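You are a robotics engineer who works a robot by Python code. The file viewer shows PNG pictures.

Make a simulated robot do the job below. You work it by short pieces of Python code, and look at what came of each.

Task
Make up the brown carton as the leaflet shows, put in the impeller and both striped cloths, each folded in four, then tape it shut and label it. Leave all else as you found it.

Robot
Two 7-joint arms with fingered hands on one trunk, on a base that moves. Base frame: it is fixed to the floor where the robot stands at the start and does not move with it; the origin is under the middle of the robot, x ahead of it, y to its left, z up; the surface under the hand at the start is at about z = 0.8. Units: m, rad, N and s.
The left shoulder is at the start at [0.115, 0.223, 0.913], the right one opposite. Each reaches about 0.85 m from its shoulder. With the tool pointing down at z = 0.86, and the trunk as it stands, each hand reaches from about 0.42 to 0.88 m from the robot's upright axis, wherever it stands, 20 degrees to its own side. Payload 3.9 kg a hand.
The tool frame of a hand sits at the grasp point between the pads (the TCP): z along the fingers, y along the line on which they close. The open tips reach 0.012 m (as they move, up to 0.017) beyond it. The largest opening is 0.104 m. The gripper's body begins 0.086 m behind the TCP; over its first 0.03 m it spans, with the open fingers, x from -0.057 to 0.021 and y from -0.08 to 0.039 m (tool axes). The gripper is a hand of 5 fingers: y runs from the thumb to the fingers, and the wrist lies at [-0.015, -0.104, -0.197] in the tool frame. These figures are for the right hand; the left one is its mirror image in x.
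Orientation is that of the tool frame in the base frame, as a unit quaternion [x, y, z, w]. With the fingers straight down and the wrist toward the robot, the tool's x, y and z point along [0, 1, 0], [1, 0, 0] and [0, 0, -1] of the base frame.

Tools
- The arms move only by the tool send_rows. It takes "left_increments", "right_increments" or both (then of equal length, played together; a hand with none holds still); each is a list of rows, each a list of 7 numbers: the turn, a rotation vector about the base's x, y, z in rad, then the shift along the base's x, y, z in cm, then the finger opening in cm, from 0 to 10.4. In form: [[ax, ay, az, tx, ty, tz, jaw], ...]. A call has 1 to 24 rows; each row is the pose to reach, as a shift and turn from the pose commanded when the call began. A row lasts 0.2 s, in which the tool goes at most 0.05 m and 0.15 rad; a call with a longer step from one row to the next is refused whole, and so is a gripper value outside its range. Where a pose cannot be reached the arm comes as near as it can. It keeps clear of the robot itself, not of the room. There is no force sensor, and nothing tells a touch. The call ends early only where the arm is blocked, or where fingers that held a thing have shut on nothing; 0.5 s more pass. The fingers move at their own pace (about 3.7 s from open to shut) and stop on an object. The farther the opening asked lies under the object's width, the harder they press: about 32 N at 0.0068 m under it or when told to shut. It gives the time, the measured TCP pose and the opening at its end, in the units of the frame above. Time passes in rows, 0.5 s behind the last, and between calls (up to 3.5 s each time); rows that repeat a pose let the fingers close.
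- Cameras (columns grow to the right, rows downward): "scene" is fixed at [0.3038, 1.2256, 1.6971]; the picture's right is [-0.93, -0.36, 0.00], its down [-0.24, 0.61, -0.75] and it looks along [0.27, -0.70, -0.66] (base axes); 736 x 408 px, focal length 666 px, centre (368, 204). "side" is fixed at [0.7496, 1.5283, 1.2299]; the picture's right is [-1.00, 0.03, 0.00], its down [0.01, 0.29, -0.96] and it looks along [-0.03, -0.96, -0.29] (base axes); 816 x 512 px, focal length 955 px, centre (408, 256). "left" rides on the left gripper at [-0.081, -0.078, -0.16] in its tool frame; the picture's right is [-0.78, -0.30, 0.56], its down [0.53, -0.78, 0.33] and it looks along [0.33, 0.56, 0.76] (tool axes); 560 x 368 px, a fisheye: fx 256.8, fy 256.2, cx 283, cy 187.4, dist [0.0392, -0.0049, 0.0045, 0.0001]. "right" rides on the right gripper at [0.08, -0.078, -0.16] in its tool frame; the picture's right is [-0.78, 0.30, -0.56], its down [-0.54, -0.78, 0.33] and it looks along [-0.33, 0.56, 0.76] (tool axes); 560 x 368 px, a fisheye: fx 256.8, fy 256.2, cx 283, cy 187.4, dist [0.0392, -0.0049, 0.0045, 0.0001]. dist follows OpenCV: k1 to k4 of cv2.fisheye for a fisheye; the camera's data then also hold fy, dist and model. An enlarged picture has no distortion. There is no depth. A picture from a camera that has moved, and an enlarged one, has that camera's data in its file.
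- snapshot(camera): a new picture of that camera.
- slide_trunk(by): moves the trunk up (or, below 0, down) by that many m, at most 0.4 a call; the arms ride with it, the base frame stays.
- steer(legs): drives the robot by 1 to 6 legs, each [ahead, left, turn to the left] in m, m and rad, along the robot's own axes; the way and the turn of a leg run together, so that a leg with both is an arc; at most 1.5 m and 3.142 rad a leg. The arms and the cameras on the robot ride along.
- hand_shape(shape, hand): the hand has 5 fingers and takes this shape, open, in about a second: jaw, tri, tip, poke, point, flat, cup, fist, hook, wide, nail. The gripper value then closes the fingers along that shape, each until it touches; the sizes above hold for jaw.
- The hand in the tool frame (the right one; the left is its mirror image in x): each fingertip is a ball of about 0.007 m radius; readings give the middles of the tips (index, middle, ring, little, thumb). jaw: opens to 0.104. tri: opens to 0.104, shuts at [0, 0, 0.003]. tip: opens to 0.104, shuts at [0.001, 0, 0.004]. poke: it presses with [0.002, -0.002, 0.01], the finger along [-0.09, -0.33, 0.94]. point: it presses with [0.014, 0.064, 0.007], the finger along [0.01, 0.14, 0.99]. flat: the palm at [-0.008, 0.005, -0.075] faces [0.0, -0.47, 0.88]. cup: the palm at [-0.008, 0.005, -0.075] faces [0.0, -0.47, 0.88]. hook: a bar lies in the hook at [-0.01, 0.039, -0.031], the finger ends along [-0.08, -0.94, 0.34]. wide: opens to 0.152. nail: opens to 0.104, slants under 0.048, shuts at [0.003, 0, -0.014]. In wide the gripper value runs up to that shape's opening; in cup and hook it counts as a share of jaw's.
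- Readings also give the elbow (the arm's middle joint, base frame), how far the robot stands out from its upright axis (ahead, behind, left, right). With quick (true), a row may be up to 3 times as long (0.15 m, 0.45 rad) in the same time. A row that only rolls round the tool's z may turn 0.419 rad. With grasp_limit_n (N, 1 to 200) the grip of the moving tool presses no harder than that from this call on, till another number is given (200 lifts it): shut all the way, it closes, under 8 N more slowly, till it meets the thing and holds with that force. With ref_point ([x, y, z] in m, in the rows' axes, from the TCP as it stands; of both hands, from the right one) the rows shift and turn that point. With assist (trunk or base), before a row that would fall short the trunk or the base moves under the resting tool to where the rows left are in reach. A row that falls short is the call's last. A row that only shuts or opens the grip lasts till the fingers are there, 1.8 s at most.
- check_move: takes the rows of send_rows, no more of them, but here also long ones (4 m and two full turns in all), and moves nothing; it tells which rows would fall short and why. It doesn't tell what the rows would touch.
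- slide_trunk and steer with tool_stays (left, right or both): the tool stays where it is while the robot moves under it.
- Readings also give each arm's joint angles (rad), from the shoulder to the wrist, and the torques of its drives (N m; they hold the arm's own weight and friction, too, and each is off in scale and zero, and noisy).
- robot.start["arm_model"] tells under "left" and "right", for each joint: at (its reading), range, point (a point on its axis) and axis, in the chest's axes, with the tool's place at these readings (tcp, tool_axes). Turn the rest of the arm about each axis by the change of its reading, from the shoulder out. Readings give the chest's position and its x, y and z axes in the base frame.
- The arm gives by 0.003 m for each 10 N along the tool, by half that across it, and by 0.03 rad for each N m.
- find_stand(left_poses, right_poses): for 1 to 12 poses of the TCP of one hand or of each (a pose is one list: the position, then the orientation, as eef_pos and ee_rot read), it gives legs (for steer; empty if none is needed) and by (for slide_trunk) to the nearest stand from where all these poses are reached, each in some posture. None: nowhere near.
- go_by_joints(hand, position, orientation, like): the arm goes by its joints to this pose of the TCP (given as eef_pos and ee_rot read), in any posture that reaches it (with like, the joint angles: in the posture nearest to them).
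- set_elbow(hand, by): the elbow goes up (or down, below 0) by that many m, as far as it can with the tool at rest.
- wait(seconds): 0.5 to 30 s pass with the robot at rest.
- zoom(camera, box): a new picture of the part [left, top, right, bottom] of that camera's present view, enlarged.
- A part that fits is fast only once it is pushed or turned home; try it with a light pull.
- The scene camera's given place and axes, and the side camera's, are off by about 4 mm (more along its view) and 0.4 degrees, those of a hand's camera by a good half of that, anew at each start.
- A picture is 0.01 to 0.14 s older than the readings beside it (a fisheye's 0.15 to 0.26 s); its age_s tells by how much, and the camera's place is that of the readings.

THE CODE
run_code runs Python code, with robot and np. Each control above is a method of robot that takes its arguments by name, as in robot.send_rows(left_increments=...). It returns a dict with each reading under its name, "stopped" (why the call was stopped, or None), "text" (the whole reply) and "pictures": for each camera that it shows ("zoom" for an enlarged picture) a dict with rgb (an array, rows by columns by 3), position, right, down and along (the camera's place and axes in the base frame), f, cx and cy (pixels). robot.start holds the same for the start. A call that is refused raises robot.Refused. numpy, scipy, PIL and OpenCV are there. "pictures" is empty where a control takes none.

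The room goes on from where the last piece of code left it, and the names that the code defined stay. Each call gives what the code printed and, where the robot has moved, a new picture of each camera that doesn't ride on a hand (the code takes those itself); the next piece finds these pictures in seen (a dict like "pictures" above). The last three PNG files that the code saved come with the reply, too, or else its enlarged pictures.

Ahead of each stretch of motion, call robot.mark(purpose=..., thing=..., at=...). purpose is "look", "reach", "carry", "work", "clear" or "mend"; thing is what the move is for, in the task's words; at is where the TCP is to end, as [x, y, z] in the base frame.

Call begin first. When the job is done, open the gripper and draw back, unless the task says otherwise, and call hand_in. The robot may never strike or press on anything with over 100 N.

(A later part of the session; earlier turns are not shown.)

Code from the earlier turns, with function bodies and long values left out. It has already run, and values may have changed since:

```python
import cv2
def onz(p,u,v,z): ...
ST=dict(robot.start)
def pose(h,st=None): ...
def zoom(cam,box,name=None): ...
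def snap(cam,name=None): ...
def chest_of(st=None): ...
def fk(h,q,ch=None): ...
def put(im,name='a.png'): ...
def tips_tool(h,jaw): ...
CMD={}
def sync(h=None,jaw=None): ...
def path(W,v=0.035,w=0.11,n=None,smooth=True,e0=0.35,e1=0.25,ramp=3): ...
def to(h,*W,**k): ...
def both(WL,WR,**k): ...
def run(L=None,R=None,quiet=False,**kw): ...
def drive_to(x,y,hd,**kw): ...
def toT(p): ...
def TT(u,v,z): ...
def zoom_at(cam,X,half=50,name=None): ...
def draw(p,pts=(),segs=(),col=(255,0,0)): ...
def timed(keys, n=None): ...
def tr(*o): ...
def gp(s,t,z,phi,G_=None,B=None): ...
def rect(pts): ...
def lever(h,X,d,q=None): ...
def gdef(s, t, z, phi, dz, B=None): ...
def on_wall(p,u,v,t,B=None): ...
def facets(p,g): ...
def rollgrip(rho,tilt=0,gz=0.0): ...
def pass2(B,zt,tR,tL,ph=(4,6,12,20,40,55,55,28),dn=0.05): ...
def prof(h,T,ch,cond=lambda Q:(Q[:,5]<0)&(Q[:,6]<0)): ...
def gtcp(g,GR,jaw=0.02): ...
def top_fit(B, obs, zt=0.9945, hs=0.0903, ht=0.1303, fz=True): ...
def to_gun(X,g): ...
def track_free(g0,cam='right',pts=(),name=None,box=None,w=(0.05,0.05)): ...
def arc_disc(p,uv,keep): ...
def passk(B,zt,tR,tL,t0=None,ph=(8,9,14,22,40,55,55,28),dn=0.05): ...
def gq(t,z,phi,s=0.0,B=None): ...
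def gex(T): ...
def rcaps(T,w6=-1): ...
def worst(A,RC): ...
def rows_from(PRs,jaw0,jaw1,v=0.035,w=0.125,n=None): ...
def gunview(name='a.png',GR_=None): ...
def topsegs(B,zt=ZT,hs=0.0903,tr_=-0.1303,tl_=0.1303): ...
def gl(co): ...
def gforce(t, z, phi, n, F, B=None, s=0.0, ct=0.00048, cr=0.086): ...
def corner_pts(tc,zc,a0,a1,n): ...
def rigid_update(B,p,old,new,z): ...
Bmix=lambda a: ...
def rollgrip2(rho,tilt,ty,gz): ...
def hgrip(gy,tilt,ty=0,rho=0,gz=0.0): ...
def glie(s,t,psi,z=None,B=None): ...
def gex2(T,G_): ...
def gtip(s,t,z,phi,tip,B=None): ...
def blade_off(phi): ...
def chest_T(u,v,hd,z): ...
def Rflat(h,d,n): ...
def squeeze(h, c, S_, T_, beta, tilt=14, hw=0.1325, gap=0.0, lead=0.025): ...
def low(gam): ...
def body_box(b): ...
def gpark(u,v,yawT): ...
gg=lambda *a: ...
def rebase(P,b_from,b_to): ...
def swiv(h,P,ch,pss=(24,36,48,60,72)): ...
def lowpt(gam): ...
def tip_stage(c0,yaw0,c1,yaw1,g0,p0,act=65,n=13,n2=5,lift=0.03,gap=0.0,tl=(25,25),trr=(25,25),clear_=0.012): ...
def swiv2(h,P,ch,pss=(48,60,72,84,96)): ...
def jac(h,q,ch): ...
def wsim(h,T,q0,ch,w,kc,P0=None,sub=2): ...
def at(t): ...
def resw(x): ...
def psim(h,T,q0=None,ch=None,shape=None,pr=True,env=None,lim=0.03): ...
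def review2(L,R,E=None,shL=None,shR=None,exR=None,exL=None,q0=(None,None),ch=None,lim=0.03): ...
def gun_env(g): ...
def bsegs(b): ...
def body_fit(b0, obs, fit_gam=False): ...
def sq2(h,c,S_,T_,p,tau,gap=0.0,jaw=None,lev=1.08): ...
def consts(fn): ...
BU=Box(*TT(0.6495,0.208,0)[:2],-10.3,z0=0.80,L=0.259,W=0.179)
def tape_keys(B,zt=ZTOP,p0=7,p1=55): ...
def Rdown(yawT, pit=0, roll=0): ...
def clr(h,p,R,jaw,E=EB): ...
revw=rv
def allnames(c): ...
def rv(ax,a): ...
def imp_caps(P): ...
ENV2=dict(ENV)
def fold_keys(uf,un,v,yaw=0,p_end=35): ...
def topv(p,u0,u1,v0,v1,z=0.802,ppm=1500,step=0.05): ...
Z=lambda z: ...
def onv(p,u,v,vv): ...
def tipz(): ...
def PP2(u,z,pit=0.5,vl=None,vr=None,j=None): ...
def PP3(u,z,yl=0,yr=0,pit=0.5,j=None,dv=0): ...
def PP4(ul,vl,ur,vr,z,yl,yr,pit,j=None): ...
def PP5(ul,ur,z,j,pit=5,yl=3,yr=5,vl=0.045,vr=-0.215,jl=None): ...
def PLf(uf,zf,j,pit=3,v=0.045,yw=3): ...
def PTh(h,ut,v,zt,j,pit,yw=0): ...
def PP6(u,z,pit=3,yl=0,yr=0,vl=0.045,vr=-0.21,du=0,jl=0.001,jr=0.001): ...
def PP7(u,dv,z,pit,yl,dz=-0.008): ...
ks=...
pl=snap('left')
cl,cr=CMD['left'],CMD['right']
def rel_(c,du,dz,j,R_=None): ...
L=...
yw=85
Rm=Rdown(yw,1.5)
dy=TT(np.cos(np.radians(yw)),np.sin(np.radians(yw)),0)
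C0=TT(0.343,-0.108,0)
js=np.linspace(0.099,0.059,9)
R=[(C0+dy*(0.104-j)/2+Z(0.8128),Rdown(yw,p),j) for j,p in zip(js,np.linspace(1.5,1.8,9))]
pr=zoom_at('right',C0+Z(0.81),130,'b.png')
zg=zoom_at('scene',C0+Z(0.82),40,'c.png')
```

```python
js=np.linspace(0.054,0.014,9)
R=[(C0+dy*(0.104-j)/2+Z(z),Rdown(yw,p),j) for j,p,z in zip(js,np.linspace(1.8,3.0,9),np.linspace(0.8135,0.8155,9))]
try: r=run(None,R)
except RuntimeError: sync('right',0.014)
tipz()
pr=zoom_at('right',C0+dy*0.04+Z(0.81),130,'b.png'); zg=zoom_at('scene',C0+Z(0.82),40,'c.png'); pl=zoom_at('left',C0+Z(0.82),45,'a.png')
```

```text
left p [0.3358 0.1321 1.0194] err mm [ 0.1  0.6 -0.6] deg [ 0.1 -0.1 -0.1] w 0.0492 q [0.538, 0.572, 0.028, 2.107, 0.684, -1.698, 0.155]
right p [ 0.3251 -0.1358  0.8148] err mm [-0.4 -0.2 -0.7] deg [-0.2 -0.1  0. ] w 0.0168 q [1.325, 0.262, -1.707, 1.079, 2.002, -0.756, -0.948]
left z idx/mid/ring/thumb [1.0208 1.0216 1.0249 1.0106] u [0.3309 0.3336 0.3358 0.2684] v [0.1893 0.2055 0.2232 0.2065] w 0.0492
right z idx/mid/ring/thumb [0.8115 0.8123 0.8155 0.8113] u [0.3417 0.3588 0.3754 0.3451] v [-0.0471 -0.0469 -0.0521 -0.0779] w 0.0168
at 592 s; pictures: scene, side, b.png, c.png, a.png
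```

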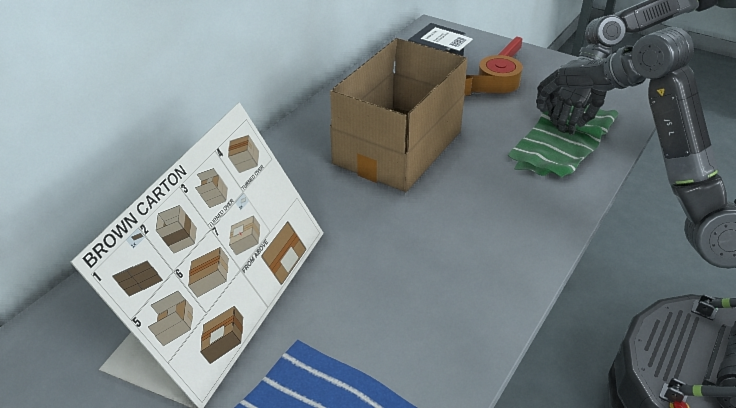

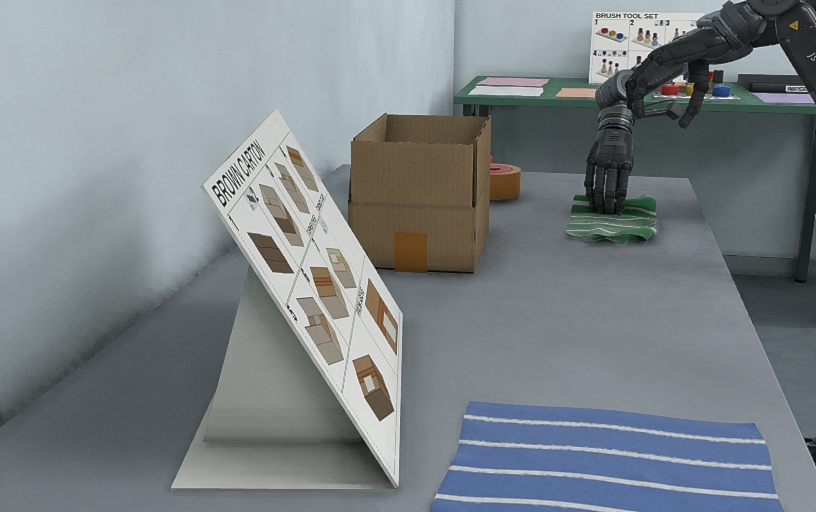

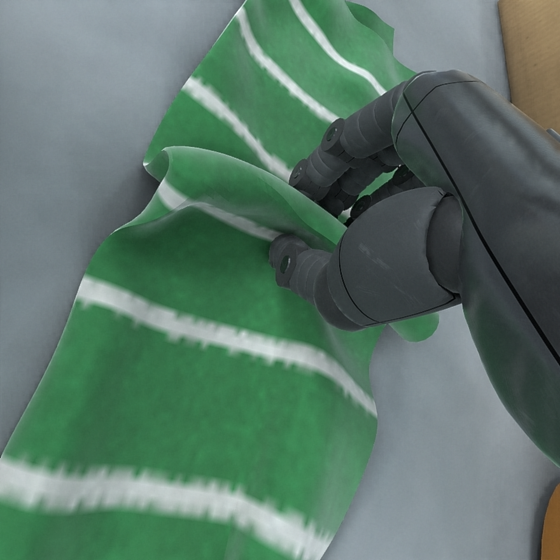

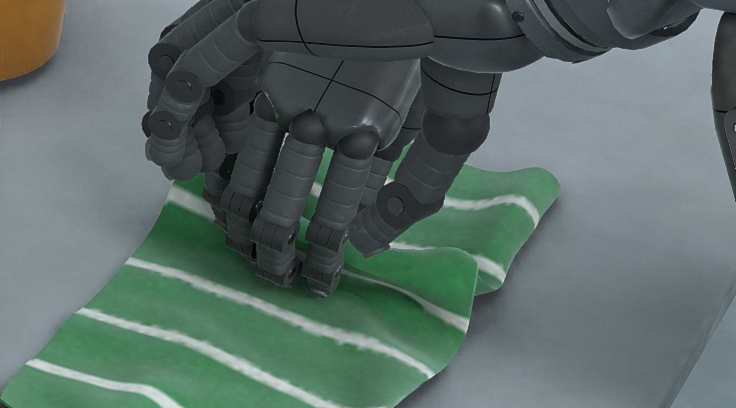

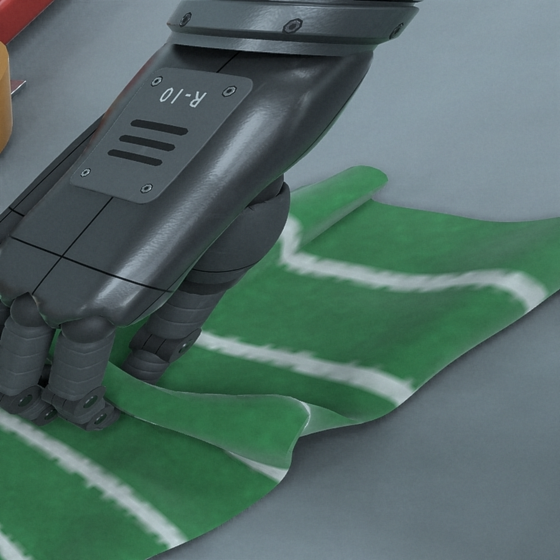

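```python
for uv in ((128,261),(280,311),(432,376)): print('s3',np.round(toT(onz(zg,*uv,0.804)),4))
for uv in ((170,193),(340,272),(465,327)): print('s4',np.round(toT(onz(zg,*uv,0.806)),4))
for uv in ((0,418),(100,480),(178,543)): print('s3 left cam',np.round(toT(onz(pl,*uv,0.804)),4))
for uv in ((190,85),(285,170)): print('s3 right cam',np.round(toT(onz(pr,*uv,0.804)),4))
for uv in ((85,290),(230,335),(320,365)): print('s6 right cam',np.round(toT(onz(pr,*uv,0.806)),4))
za=zoom_at('left',TT(0.37,-0.24,0.81),40,'a.png'); zb=zoom_at('side',TT(0.35,-0.06,0.82),40,'b.png')
```

```text
s3 [ 0.4264 -0.0277  0.804 ]
s3 [ 0.3531 -0.0282  0.804 ]
s3 [ 0.2788 -0.0178  0.804 ]
s4 [ 0.4312 -0.0886  0.806 ]
s4 [ 0.3407 -0.0698  0.806 ]
s4 [ 0.2784 -0.059   0.806 ]
s3 left cam [ 0.3787 -0.0303  0.804 ]
s3 left cam [ 0.3209 -0.0256  0.804 ]
s3 left cam [ 0.2799 -0.017   0.804 ]
s3 right cam [ 0.2801 -0.0149  0.804 ]
s3 right cam [ 0.3393 -0.0302  0.804 ]
s6 right cam [ 0.2782 -0.1136  0.806 ]
s6 right cam [ 0.3337 -0.1115  0.806 ]
s6 right cam [ 0.3783 -0.1106  0.806 ]
at 592 s; pictures: a.png, b.png
```

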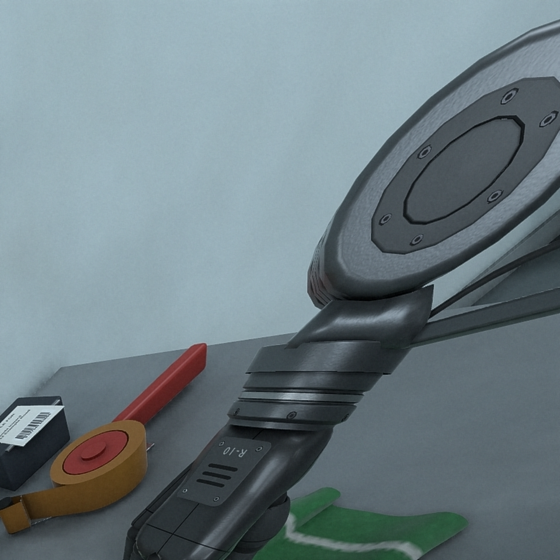

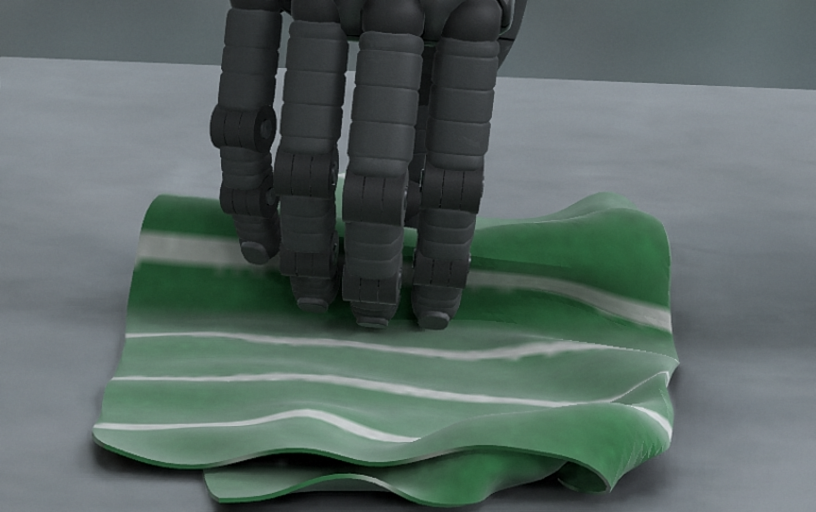

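```python
robot.mark(purpose='mend',thing='green striped cloth',at=[float(x) for x in TT(0.35,-0.02,0.815)])
def PF(h,X,j,yw,pit,z,which='f'):
    # TCP pose at height z such that the fingers' (or thumb's) line lies at X in plan
    R_=Rdown(yw,pit); t=tips_tool(h,j); y=(t[0][1]+t[1][1])/2 if which=='f' else t[4][1]
    p=X-R_@np.array([0,y,0.0035]); p=p.copy(); p[2]=z
    return (p,R_,j)
XT=TT(0.345,-0.079,0); XF=XT+dy*0.0715
R=[PF('right',XT,j,yw,2,z,'t') for j,z in zip(np.linspace(0.02,0.057,7),(0.818,0.82,0.821,0.821,0.821,0.82,0.817))]+[PF('right',XT,0.057,yw,0.6,0.8125,'t')]*2
r=run(None,R); tipz()
js=np.linspace(0.052,0.02,8)
R=[PF('right',XF,j,yw,p,0.8128) for j,p in zip(js,np.linspace(0.6,1.0,8))]
try: r=run(None,R)
except RuntimeError: sync('right',ST['right_width'])
tipz()
pr=zoom_at('right',XF+Z(0.81),130,'b.png'); zb=zoom_at('side',TT(0.35,-0.02,0.82),40,'c.png'); pl=zoom_at('left',XF+Z(0.82),45,'a.png')
```

```text
left p [0.3357 0.1322 1.0194] err mm [-0.   0.7 -0.6] deg [ 0.1 -0.1 -0.1] w 0.0492 q [0.538, 0.572, 0.026, 2.105, 0.684, -1.698, 0.155]
right p [ 0.3316 -0.1167  0.8136] err mm [ 0.7 -0.3  1.1] deg [-0.3 -0.1 -0.1] w 0.0556 q [1.337, 0.183, -1.723, 1.011, 1.972, -0.775, -0.901]
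left z idx/mid/ring/thumb [1.0208 1.0216 1.0249 1.0106] u [0.3308 0.3335 0.3357 0.2683] v [0.1894 0.2055 0.2233 0.2065] w 0.0492
right z idx/mid/ring/thumb [0.8093 0.81   0.8143 0.8104] u [0.3461 0.3621 0.379  0.3453] v [-0.008  -0.0085 -0.0095 -0.0796] w 0.0556
left p [0.3356 0.1321 1.0196] err mm [-0.1  0.6 -0.4] deg [ 0.1 -0.1 -0.1] w 0.0492 q [0.534, 0.571, 0.026, 2.107, 0.682, -1.696, 0.154]
right p [ 0.3365 -0.099   0.8125] err mm [ 0.  -0.4 -0.3] deg [-0.4 -0.1  0. ] w 0.0192 q [1.335, 0.127, -1.738, 0.953, 1.997, -0.768, -0.909]
left z idx/mid/ring/thumb [1.021  1.0218 1.0251 1.0108] u [0.3307 0.3334 0.3356 0.2682] v [0.1892 0.2054 0.2232 0.2064] w 0.0492
right z idx/mid/ring/thumb [0.8094 0.8094 0.8125 0.8121] u [0.3455 0.3624 0.3779 0.3484] v [-0.0114 -0.0107 -0.0133 -0.0331] w 0.0192
at 596 s; pictures: scene, side, b.png, c.png, a.png
```

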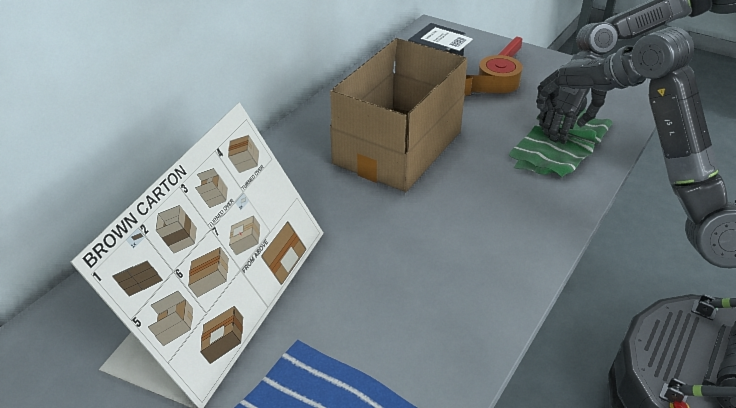

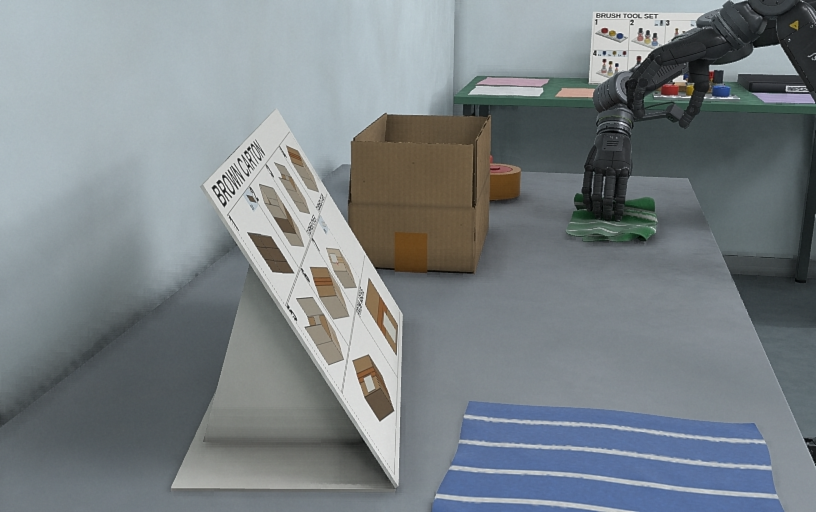

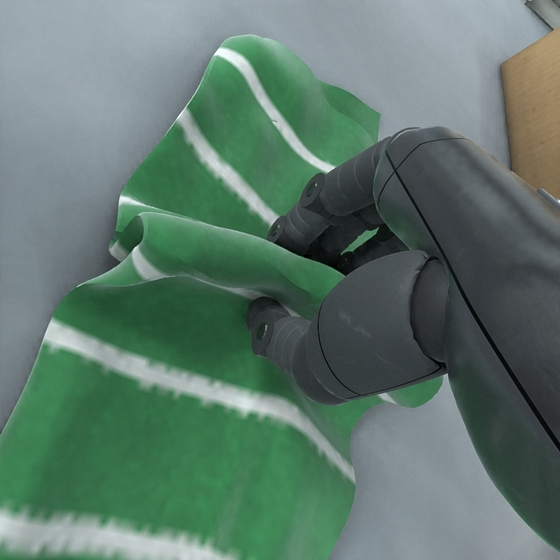

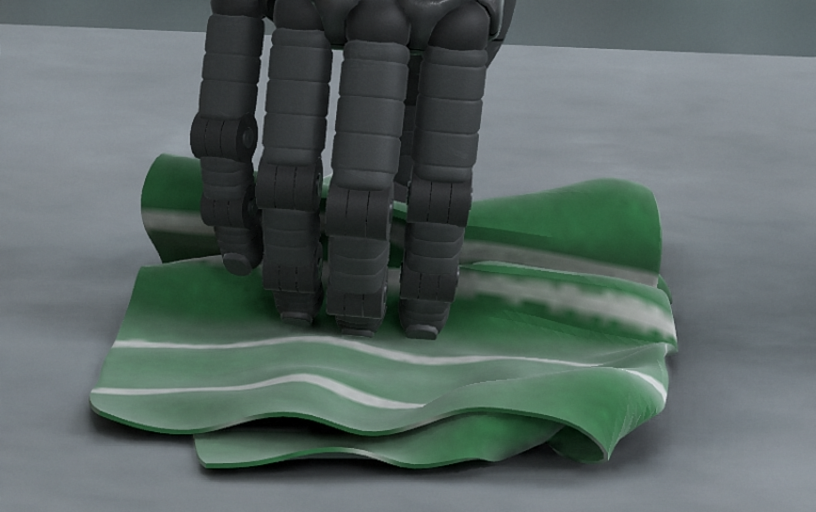

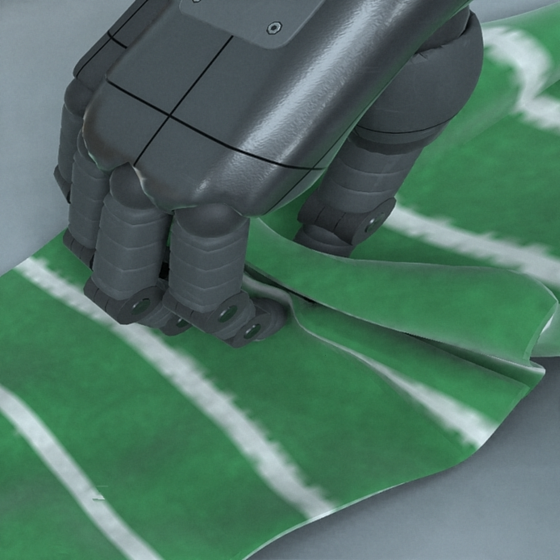

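```python
robot.mark(purpose='work',thing='green striped cloth',at=[float(x) for x in XF+Z(0.87)])
Ph=PF('right',XF,0.013,yw,1.0,0.8138)
R=[Ph,(Ph[0]+Z(0.0005),Ph[1],0.001),(Ph[0]+Z(0.0005),Ph[1],0.001)]+[(Ph[0]+Z(dz),Ph[1],0.001) for dz in (0.006,0.018,0.035,0.055)]
r=run(None,R); tipz()
pr=zoom_at('right',XF+Z(0.85),150,'b.png'); zb=zoom_at('side',TT(0.35,-0.02,0.84),45,'c.png'); pl=zoom_at('left',XF+Z(0.84),65,'a.png')
```

```text
left p [0.3358 0.1322 1.0196] err mm [ 0.1  0.7 -0.4] deg [ 0.1 -0.1 -0.1] w 0.0492 q [0.538, 0.572, 0.028, 2.107, 0.684, -1.7, 0.155]
right p [ 0.3375 -0.0958  0.8674] err mm [-0.  -0.5 -1.4] deg [-0.2  0.2  0.1] w 0.0124 q [1.445, 0.162, -1.742, 1.058, 2.009, -0.805, -0.81]
left z idx/mid/ring/thumb [1.021  1.0218 1.0251 1.0108] u [0.3309 0.3336 0.3358 0.2684] v [0.1894 0.2056 0.2233 0.2066] w 0.0492
right z idx/mid/ring/thumb [0.8645 0.8642 0.868  0.8668] u [0.3451 0.3614 0.3773 0.3486] v [-0.0089 -0.0101 -0.0163 -0.0291] w 0.0124
at 598 s; pictures: scene, side, b.png, c.png, a.png
```

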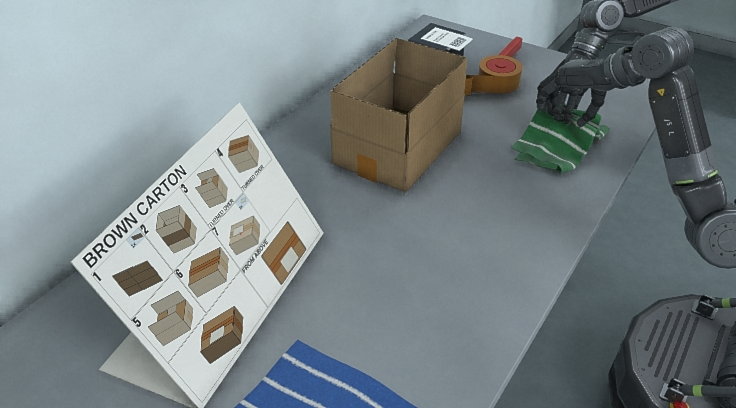

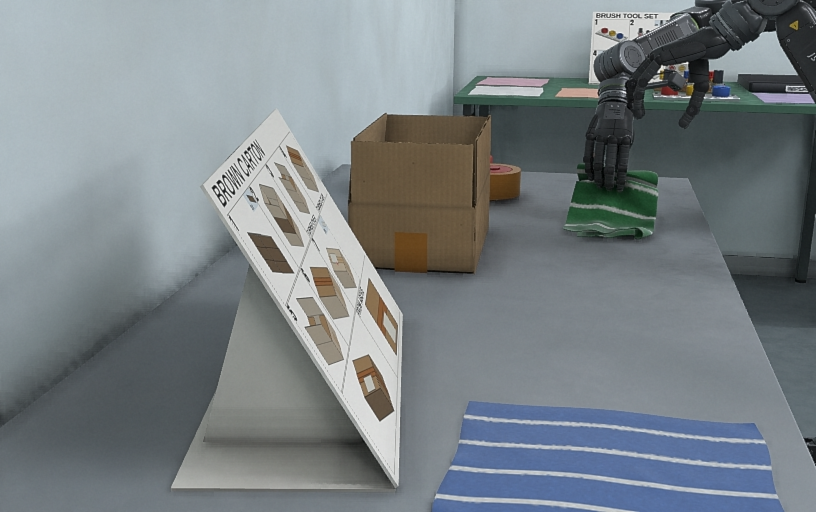

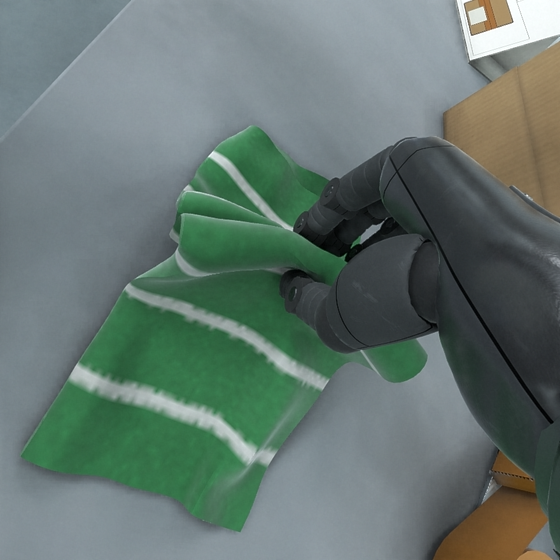

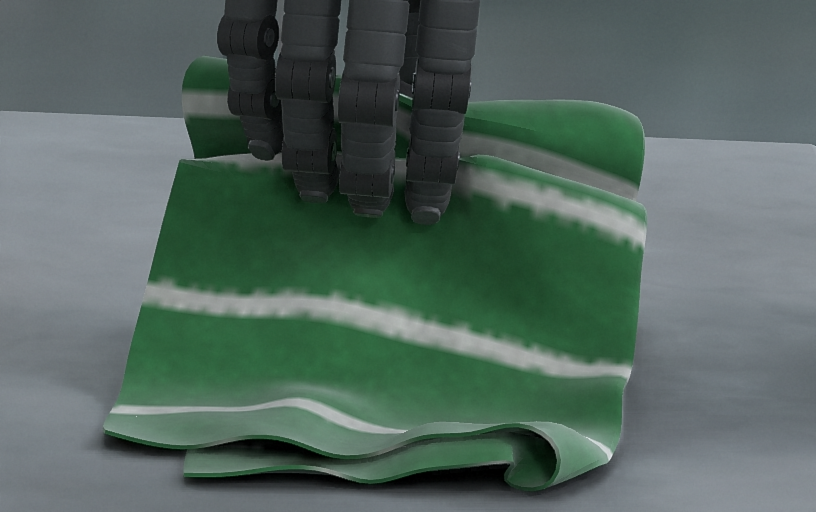

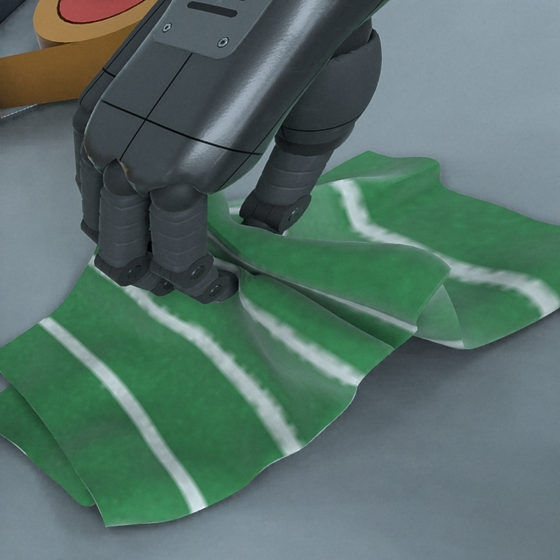

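```python
robot.mark(purpose='carry',thing='green striped cloth',at=[float(x) for x in BU.P(0,0.05,0.85)])
R=to('right',(TT(0.36,-0.03,1.0),Rdown(88,1),0.001),v=0.025)
sl,sr,dm=revw(None,R,ENV2)
r=run(None,R); tipz()
X=TT(0.36,-0.03,0.93)
pr=zoom_at('right',X,150,'b.png'); zb=zoom_at('side',X,65,'c.png'); zg=zoom_at('scene',X,60); pl=zoom_at('left',X,90); put(np.hstack([cv2.resize(zg['rgb'],(1010,560))[:,200:810],pl['rgb']]),'a.png')
```

```text
right n 9 ikerr 0.0000 margin 0.56 (J2 row 0) elbow z min 1.140 q [ 1.62  0.19 -1.59  1.06  2.04 -1.05 -0.78] {}
 arms 0.167 row 5 chest 0.259 steps None [0.021, 0.008]
  table [('L', 0.19, 0), ('R', 0.065, 0)]
  near: 
left p [0.3359 0.1321 1.0194] err mm [ 0.2  0.6 -0.6] deg [ 0.1 -0.1 -0.1] w 0.0492 q [0.536, 0.572, 0.028, 2.107, 0.684, -1.698, 0.155]
right p [ 0.3452 -0.1067  0.9986] err mm [-0.1 -0.7 -1.4] deg [-0.4  0.2 -0.2] w 0.0124 q [1.639, 0.192, -1.634, 1.079, 2.075, -1.033, -0.775]
left z idx/mid/ring/thumb [1.0208 1.0216 1.0249 1.0106] u [0.331  0.3337 0.3359 0.2685] v [0.1893 0.2055 0.2233 0.2065] w 0.0492
right z idx/mid/ring/thumb [0.9956 0.9953 0.9991 0.998 ] u [0.3544 0.3707 0.3869 0.3588] v [-0.0182 -0.0186 -0.024  -0.0382] w 0.0124
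at 602 s; pictures: scene, side, b.png, c.png, a.png
```

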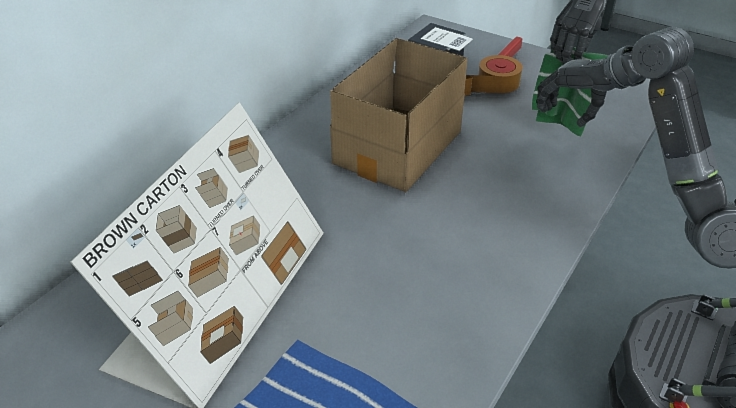

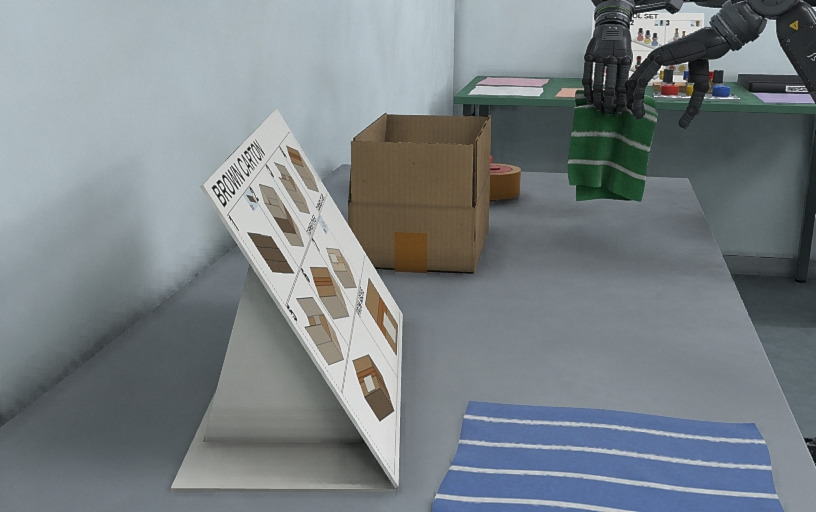

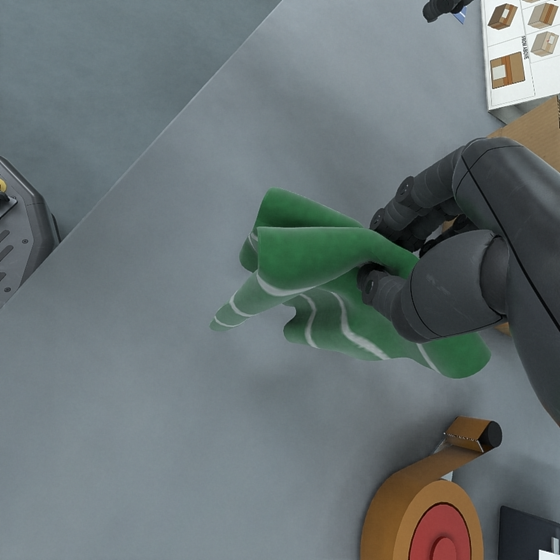

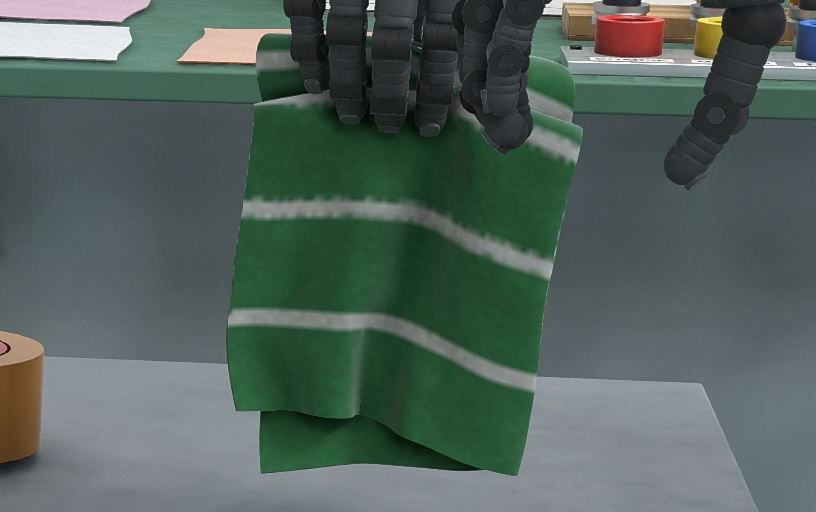

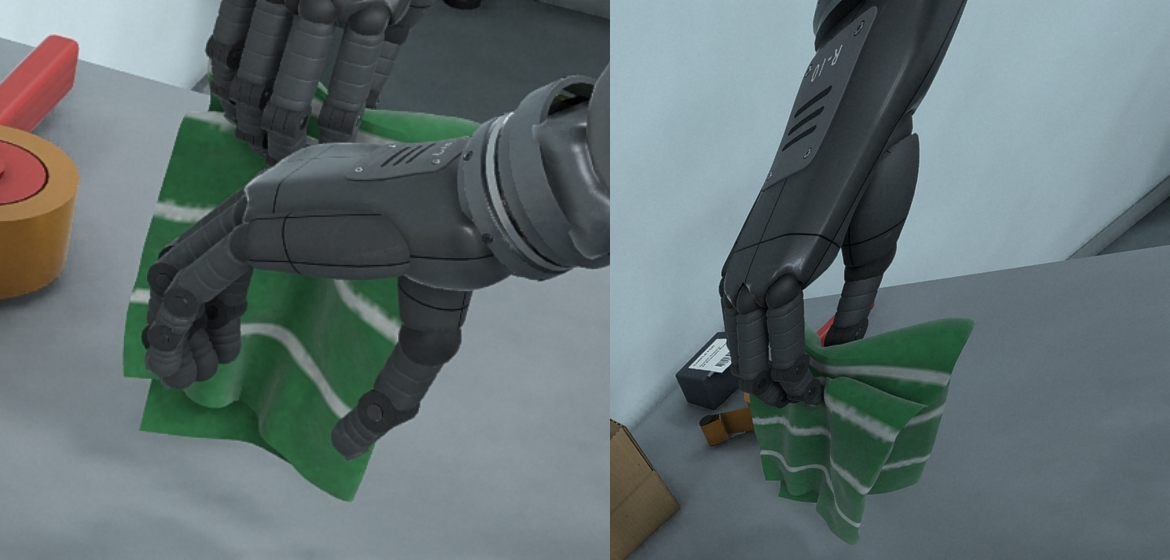

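```python
print('R half spine corner',np.round(toT(tr((pr,213,329),(pl,308,482))),3))
print('L half spine corner',np.round(toT(tr((zb,518,476),(pl,248,542))),3))
print('L half bottom-layer corner',np.round(toT(tr((zb,261,473),(pl,170,495))),3))
print('L half top-layer corner',np.round(toT(tr((zb,236,410),(pl,153,479))),3))
print('crest spine end',np.round(toT(tr((zb,572,75),(pl,363,320))),3), 'crest far end',np.round(onv(zb,260,40,-0.04),3))
pr2=snap('right','a.png'); pl2=snap('left','b.png')
```

```text
R half spine corner [ 0.317 -0.074  0.857]
L half spine corner [ 0.309 -0.007  0.839]
L half bottom-layer corner [ 0.42  -0.016  0.834]
L half top-layer corner [ 0.433 -0.009  0.864]
crest spine end [ 0.297 -0.058  1.011] crest far end [ 0.43  -0.04   1.022]
at 602 s; pictures: a.png, b.png
```

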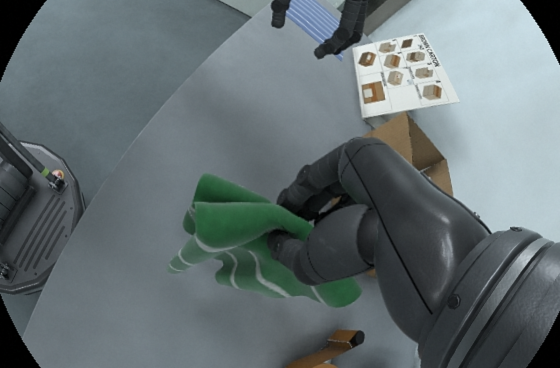

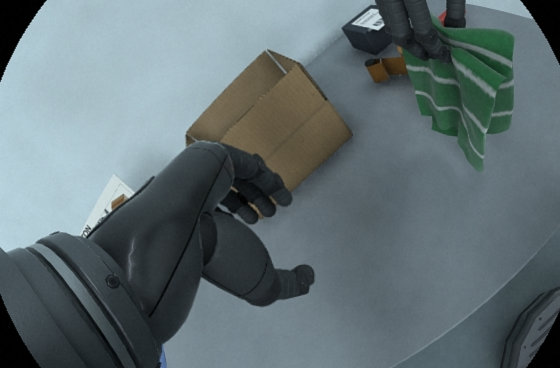

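```python
jh=0.001; Ry_=Rdown(94,1)
def lay_path(dz=0.0,s=0.0,t_end=0.042,Lh=0.165,zend=0.859):
    zt=0.807+dz+Lh
    return [(BU.P(s,-0.05,1.19),Ry_,jh),(BU.P(s,-0.055,1.10),Ry_,jh),(BU.P(s,-0.088,zt+0.04),Ry_,jh),(BU.P(s,-0.082,zt+0.004),Ry_,jh),(BU.P(s,-0.052,zt-0.018),Ry_,jh),(BU.P(s,-0.005,zt-0.062),Ry_,jh),(BU.P(s,t_end,zend),Ry_,jh)]
Wl=lay_path(); Tl=path(Wl,v=0.022)
for ub,vb in ((0.08,0.16),(0.05,0.20),(0.10,0.24)):
    ch=chest_T(ub,vb,0,1.192); ch_now=chest_of()
    b=ST['robot x, y, heading']; bT=toT([b[0],b[1],0])
    p0=Wl[0][0]-TT(ub-bT[0],vb-bT[1],0)
    Ra=to('right',(p0,Ry_,jh)); sl,sr,dm=revw(None,Ra,ENV2)
    qR=sr[-1][0]; qL=ST['left_joint angles']; Pl=fk('left',qL,ch)[:2]+(0.05,)
    revw([Pl]*len(Tl),Tl,ENV2,q0=(qL,qR),ch=ch); print()
```

```text
right n 9 ikerr 0.0000 margin 0.40 (J6 row 8) elbow z min 1.206 q [ 1.89  0.04 -1.42  0.46  2.17 -1.61 -1.08] {}
 arms 0.171 row 0 chest 0.259 steps None [0.033, 0.017]
  table [('L', 0.191, 0), ('R', 0.199, 0)]
  near: 
left n 21 ikerr 0.0000 margin 0.31 (J6 row 0) elbow z min 0.962 q [ 0.54  0.71 -0.06  2.11  0.77 -1.6   0.27] {}
right n 21 ikerr 0.0000 margin 0.23 (J2 row 20) elbow z min 1.111 q [ 1.33 -0.17 -1.4   0.35  1.93 -1.16 -1.31] {}
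 arms 0.171 row 20 chest 0.258 steps [0.361, 0.008] [0.392, 0.105]
  near: N:R 0.014@20, F:R 0.031@17, R:R 0.024@10

right n 10 ikerr 0.0199 margin -0.24 (J4 row 8) elbow z min 1.205 q [ 1.88  0.07 -1.4   0.38  2.15 -1.68 -1.17] {}
 arms 0.173 row 0 chest 0.259 steps None [0.032, 0.015]
  table [('L', 0.191, 0), ('R', 0.198, 0)]
  near: 
left n 21 ikerr 0.0000 margin 0.31 (J6 row 0) elbow z min 0.962 q [ 0.54  0.71 -0.06  2.11  0.77 -1.6   0.27] {}
right n 21 ikerr 0.0236 margin -0.40 (J4 row 10) elbow z min 1.121 q [ 1.42 -0.39 -1.24 -0.29  1.9  -1.32 -1.7 ] {}
 arms 0.215 row 20 chest 0.258 steps [0.371, 0.008] [0.392, 0.105]
  near: N:R 0.014@20, F:R 0.031@17, R:R 0.024@10

right n 10 ikerr 0.0000 margin 0.41 (J6 row 9) elbow z min 1.206 q [ 1.87  0.33 -1.42  0.82  2.19 -1.6  -1.01] {}
 arms 0.174 row 0 chest 0.259 steps None [0.033, 0.015]
  table [('L', 0.191, 0), ('R', 0.198, 0)]
  near: 
left n 21 ikerr 0.0000 margin 0.31 (J6 row 0) elbow z min 0.962 q [ 0.54  0.71 -0.06  2.11  0.77 -1.6   0.27] {}
right n 21 ikerr 0.0000 margin 0.43 (J6 row 0) elbow z min 1.099 q [ 1.3   0.2  -1.44  0.88  1.9  -1.1  -1.15] {}
 arms 0.239 row 20 chest 0.258 steps [0.434, 0.008] [0.392, 0.105]
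  near: N:R 0.014@20, F:R 0.031@17, R:R 0.024@10
at 602 s; pictures: none, as the robot has not moved
```

```python
r=run(None,Ra)
b=TT(0.10,0.24,0); drive_to(b[0],b[1],-12.3)
print(toT(pose('right')[0]),toT(pose('left')[0]),ST['right_width'])
pr=snap('right'); put(draw(pr,[],BU.segs((1,))),'a.png'); zb=zoom_at('side',TT(0.65,0.16,1.07),80,'c.png')
```

```text
left p [0.3358 0.1317 1.0195] err mm [ 0.1  0.2 -0.5] deg [ 0.1 -0.1 -0.1] w 0.0492 q [0.532, 0.571, 0.028, 2.107, 0.684, -1.695, 0.154]
right p [ 0.3292 -0.2534  1.1895] err mm [ 0.5 -0.9 -0.5] deg [ 0.  -0.2  0. ] w 0.0124 q [1.892, 0.347, -1.47, 0.843, 2.236, -1.567, -1.016]
base [0.1455, 0.2114, -0.219] None
[0.6495 0.1571 1.1882] [0.5754 0.5344 1.0188] 0.0124
at 610 s; pictures: scene, side, a.png, c.png
```

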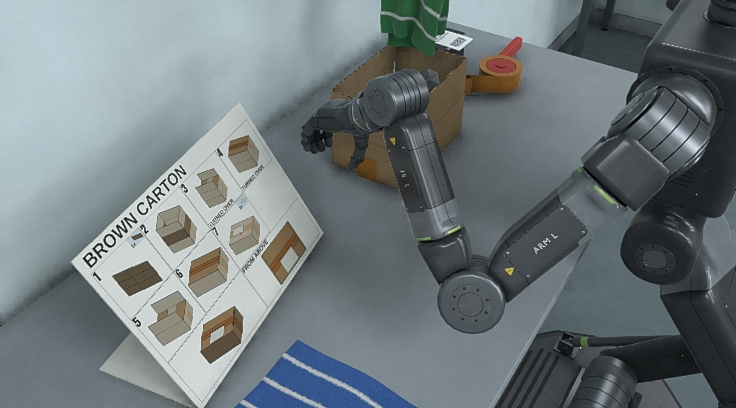

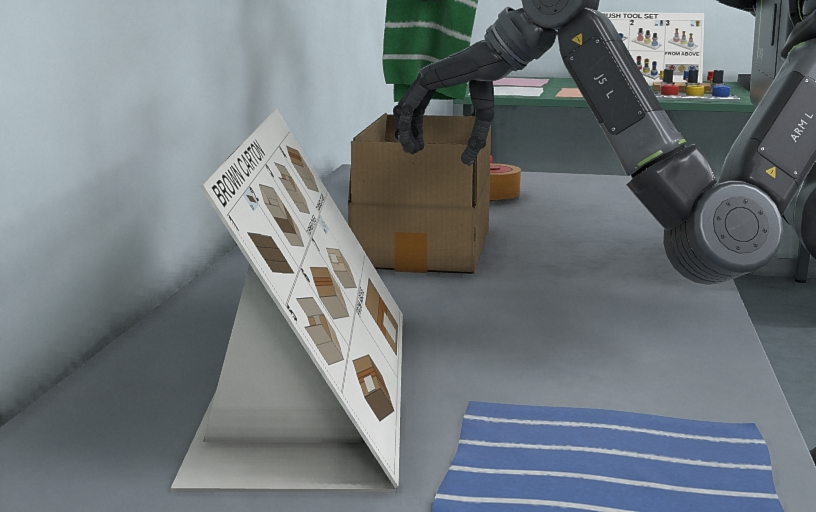

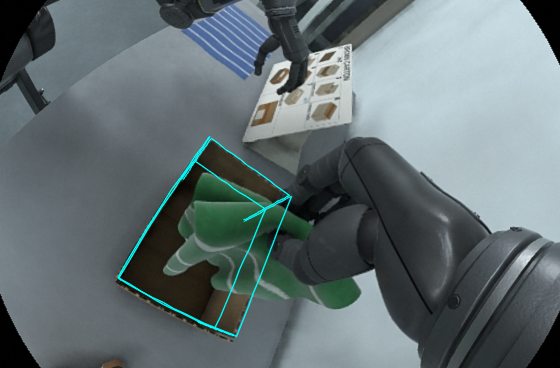

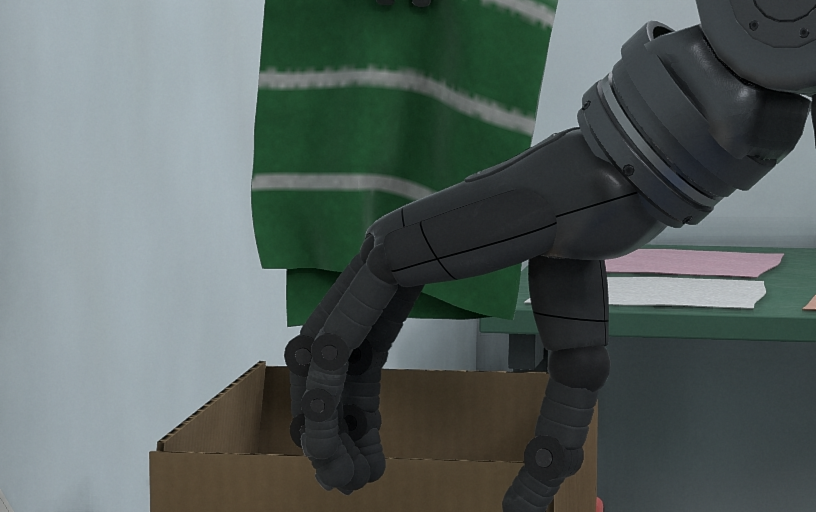

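```python
Wl=lay_path(s=-0.004); Tl=to('right',*Wl[1:],v=0.02)
sl,sr,dm=revw(None,Tl,ENV2)
r=run(None,Tl); tipz()
pr=snap('right','a.png'); zz=zoom_at('right',BU.P(0,-0.03,0.82),150,'b.png')
```

```text
right n 23 ikerr 0.0000 margin 0.45 (J6 row 0) elbow z min 1.102 q [ 1.31  0.2  -1.47  0.88  1.93 -1.09 -1.15] {}
 arms 0.239 row 22 chest 0.260 steps None [0.019, 0.001]
  table [('L', 0.094, 0), ('R', 0.048, 22)]
  near: N:R 0.013@22, R:R 0.024@11
left p [0.6754 0.3994 1.019 ] err mm [-0.6 -0.2  0.2] deg [ 0.2 -0.   0. ] w 0.0492 q [0.531, 0.571, 0.028, 2.107, 0.684, -1.696, 0.155]
right p [0.6819 0.1066 0.8589] err mm [-0.6 -0.3 -0.1] deg [ 0.  -0.2 -0.1] w 0.0124 q [1.372, 0.218, -1.609, 0.911, 2.066, -1.021, -1.171]
left z idx/mid/ring/thumb [1.0203 1.0212 1.0245 1.0102] u [0.6057 0.6085 0.6108 0.5433] v [0.5227 0.5388 0.5566 0.5401] w 0.0492
right z idx/mid/ring/thumb [0.856  0.8558 0.8596 0.8583] u [0.6366 0.6529 0.6695 0.6432] v [0.2613 0.2626 0.2589 0.2419] w 0.0124
at 616 s; pictures: scene, side, a.png, b.png
```

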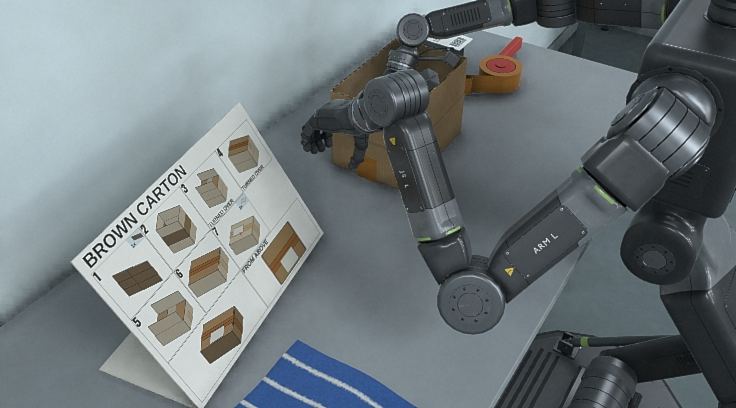

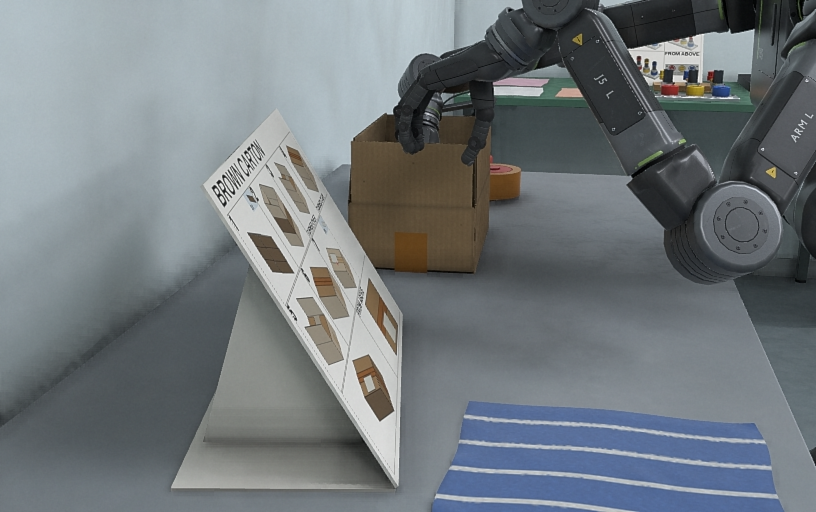

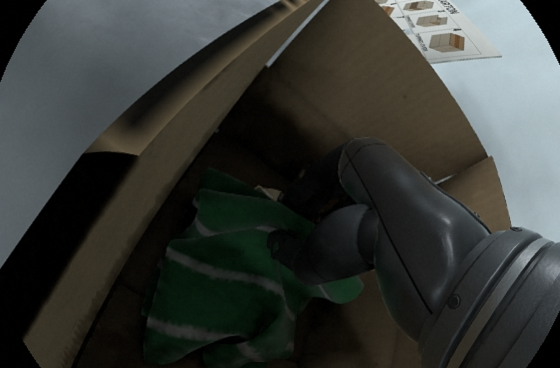

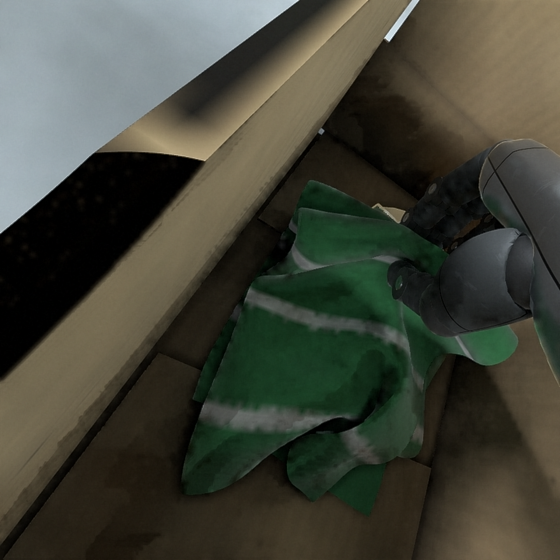

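```python
def bright(im,g=0.55):
    im=np.asarray(im).astype(float)/255; return (np.clip(im*1.3,0,1)**g*255).astype(np.uint8)
for nm,(x,y,z) in dict(topSpine=(187,492,0.815),botSpine=(194,398,0.809),c1=(315,500,0.815),c2=(370,515,0.809),c3=(418,455,0.815),crestN=(298,208,0.875),crestF=(510,355,0.88),pleat=(350,425,0.82)).items(): print(nm,np.round(BU.inv(onz(zz,x,y,z)),3))
put(bright(zz['rgb']),'a.png')
```

```text
topSpine [-0.041 -0.084  0.815]
botSpine [-0.059 -0.054  0.809]
c1 [ 0.017 -0.074  0.815]
c2 [ 0.055 -0.074  0.809]
c3 [ 0.072 -0.041  0.815]
crestN [-0.073  0.025  0.875]
crestF [0.067 0.017 0.88 ]
pleat [ 0.018 -0.04   0.82 ]
at 616 s; pictures: a.png
```

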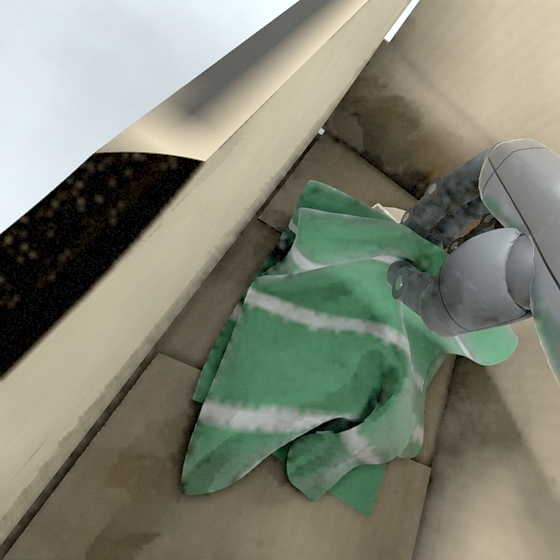

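```python
robot.mark(purpose='clear',thing='green striped cloth',at=[float(x) for x in BU.P(0,0.0,1.02)])
R=timed([(0,CMD['right']),(3,(BU.P(-0.004,0.058,0.857),Ry_,jh)),(6,(BU.P(-0.004,0.058,0.858),Ry_,0.016)),(9,(BU.P(-0.004,0.057,0.864),Ry_,0.03)),(12,(BU.P(-0.004,0.056,0.905),Ry_,0.036)),(17,(BU.P(0.0,0.02,1.0),Ry_,0.04))])
sl,sr,dm=revw(None,R,ENV2)
r=run(None,R); tipz()
zz=zoom_at('right',BU.P(0,0.0,0.82),95); put(bright(zz['rgb']),'a.png')
```

```text
right n 17 ikerr 0.0000 margin 0.56 (J2 row 2) elbow z min 1.113 q [ 1.55  0.3  -1.45  1.01  2.02 -1.25 -1.01] {}
 arms 0.207 row 12 chest 0.259 steps None [0.027, 0.0]
  table [('L', 0.094, 0), ('R', 0.046, 2)]
  near: N:R 0.011@2, wL:R 0.012@8, L:R 0.011@11, R:R 0.028@0
left p [0.6756 0.3994 1.019 ] err mm [-0.4 -0.2  0.2] deg [ 0.2 -0.   0. ] w 0.0492 q [0.532, 0.571, 0.03, 2.105, 0.686, -1.696, 0.154]
right p [0.6814 0.0841 1.0007] err mm [-1.1 -0.4  0.7] deg [ 0.  -0.2 -0.1] w 0.0404 q [1.588, 0.314, -1.532, 1.04, 2.093, -1.203, -1.012]
left z idx/mid/ring/thumb [1.0203 1.0212 1.0245 1.0102] u [0.6059 0.6087 0.611  0.5435] v [0.5227 0.5389 0.5566 0.5401] w 0.0492
right z idx/mid/ring/thumb [0.9978 0.9968 1.0013 0.9978] u [0.6402 0.6569 0.6736 0.6502] v [0.2532 0.255  0.2581 0.1999] w 0.0404
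at 620 s; pictures: scene, side, a.png
```

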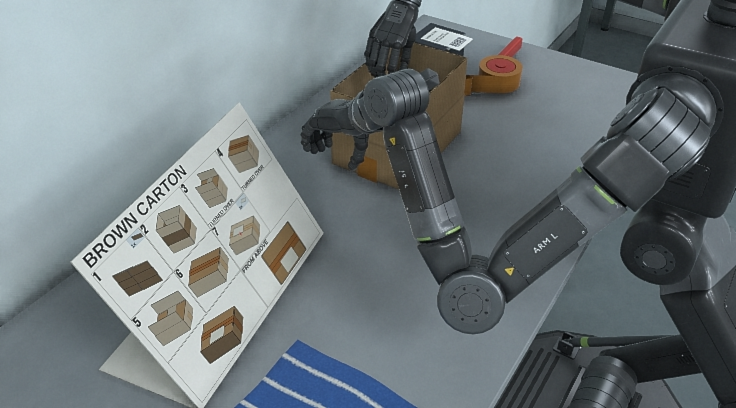

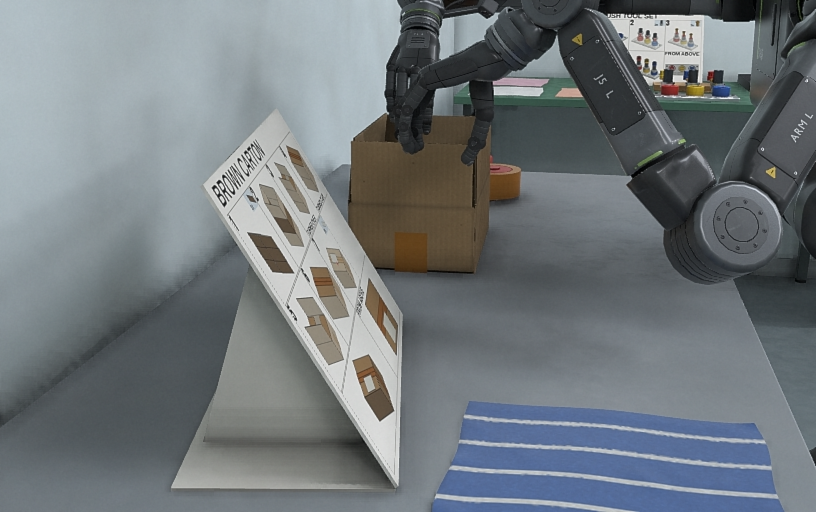

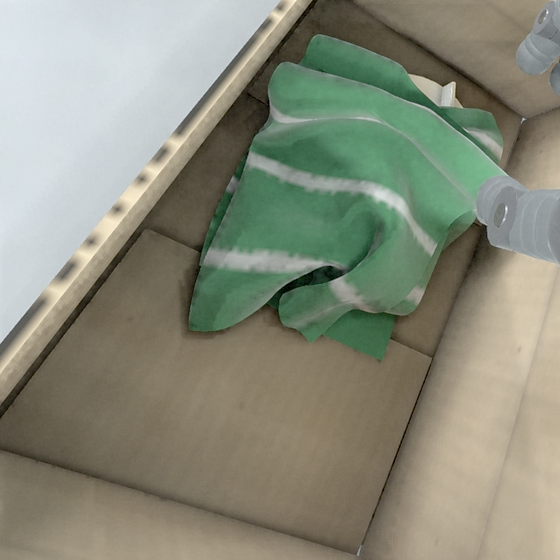

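```python
zz=zoom_at('right',BU.P(0,0.02,0.83),75); put(bright(zz['rgb'],0.7),'b.png')
put(bright(topv(zz,0.54,0.76,0.10,0.36,z=0.825,ppm=3000,step=0.02),0.8),'a.png')
```

```text
at 620 s; pictures: b.png, a.png
```

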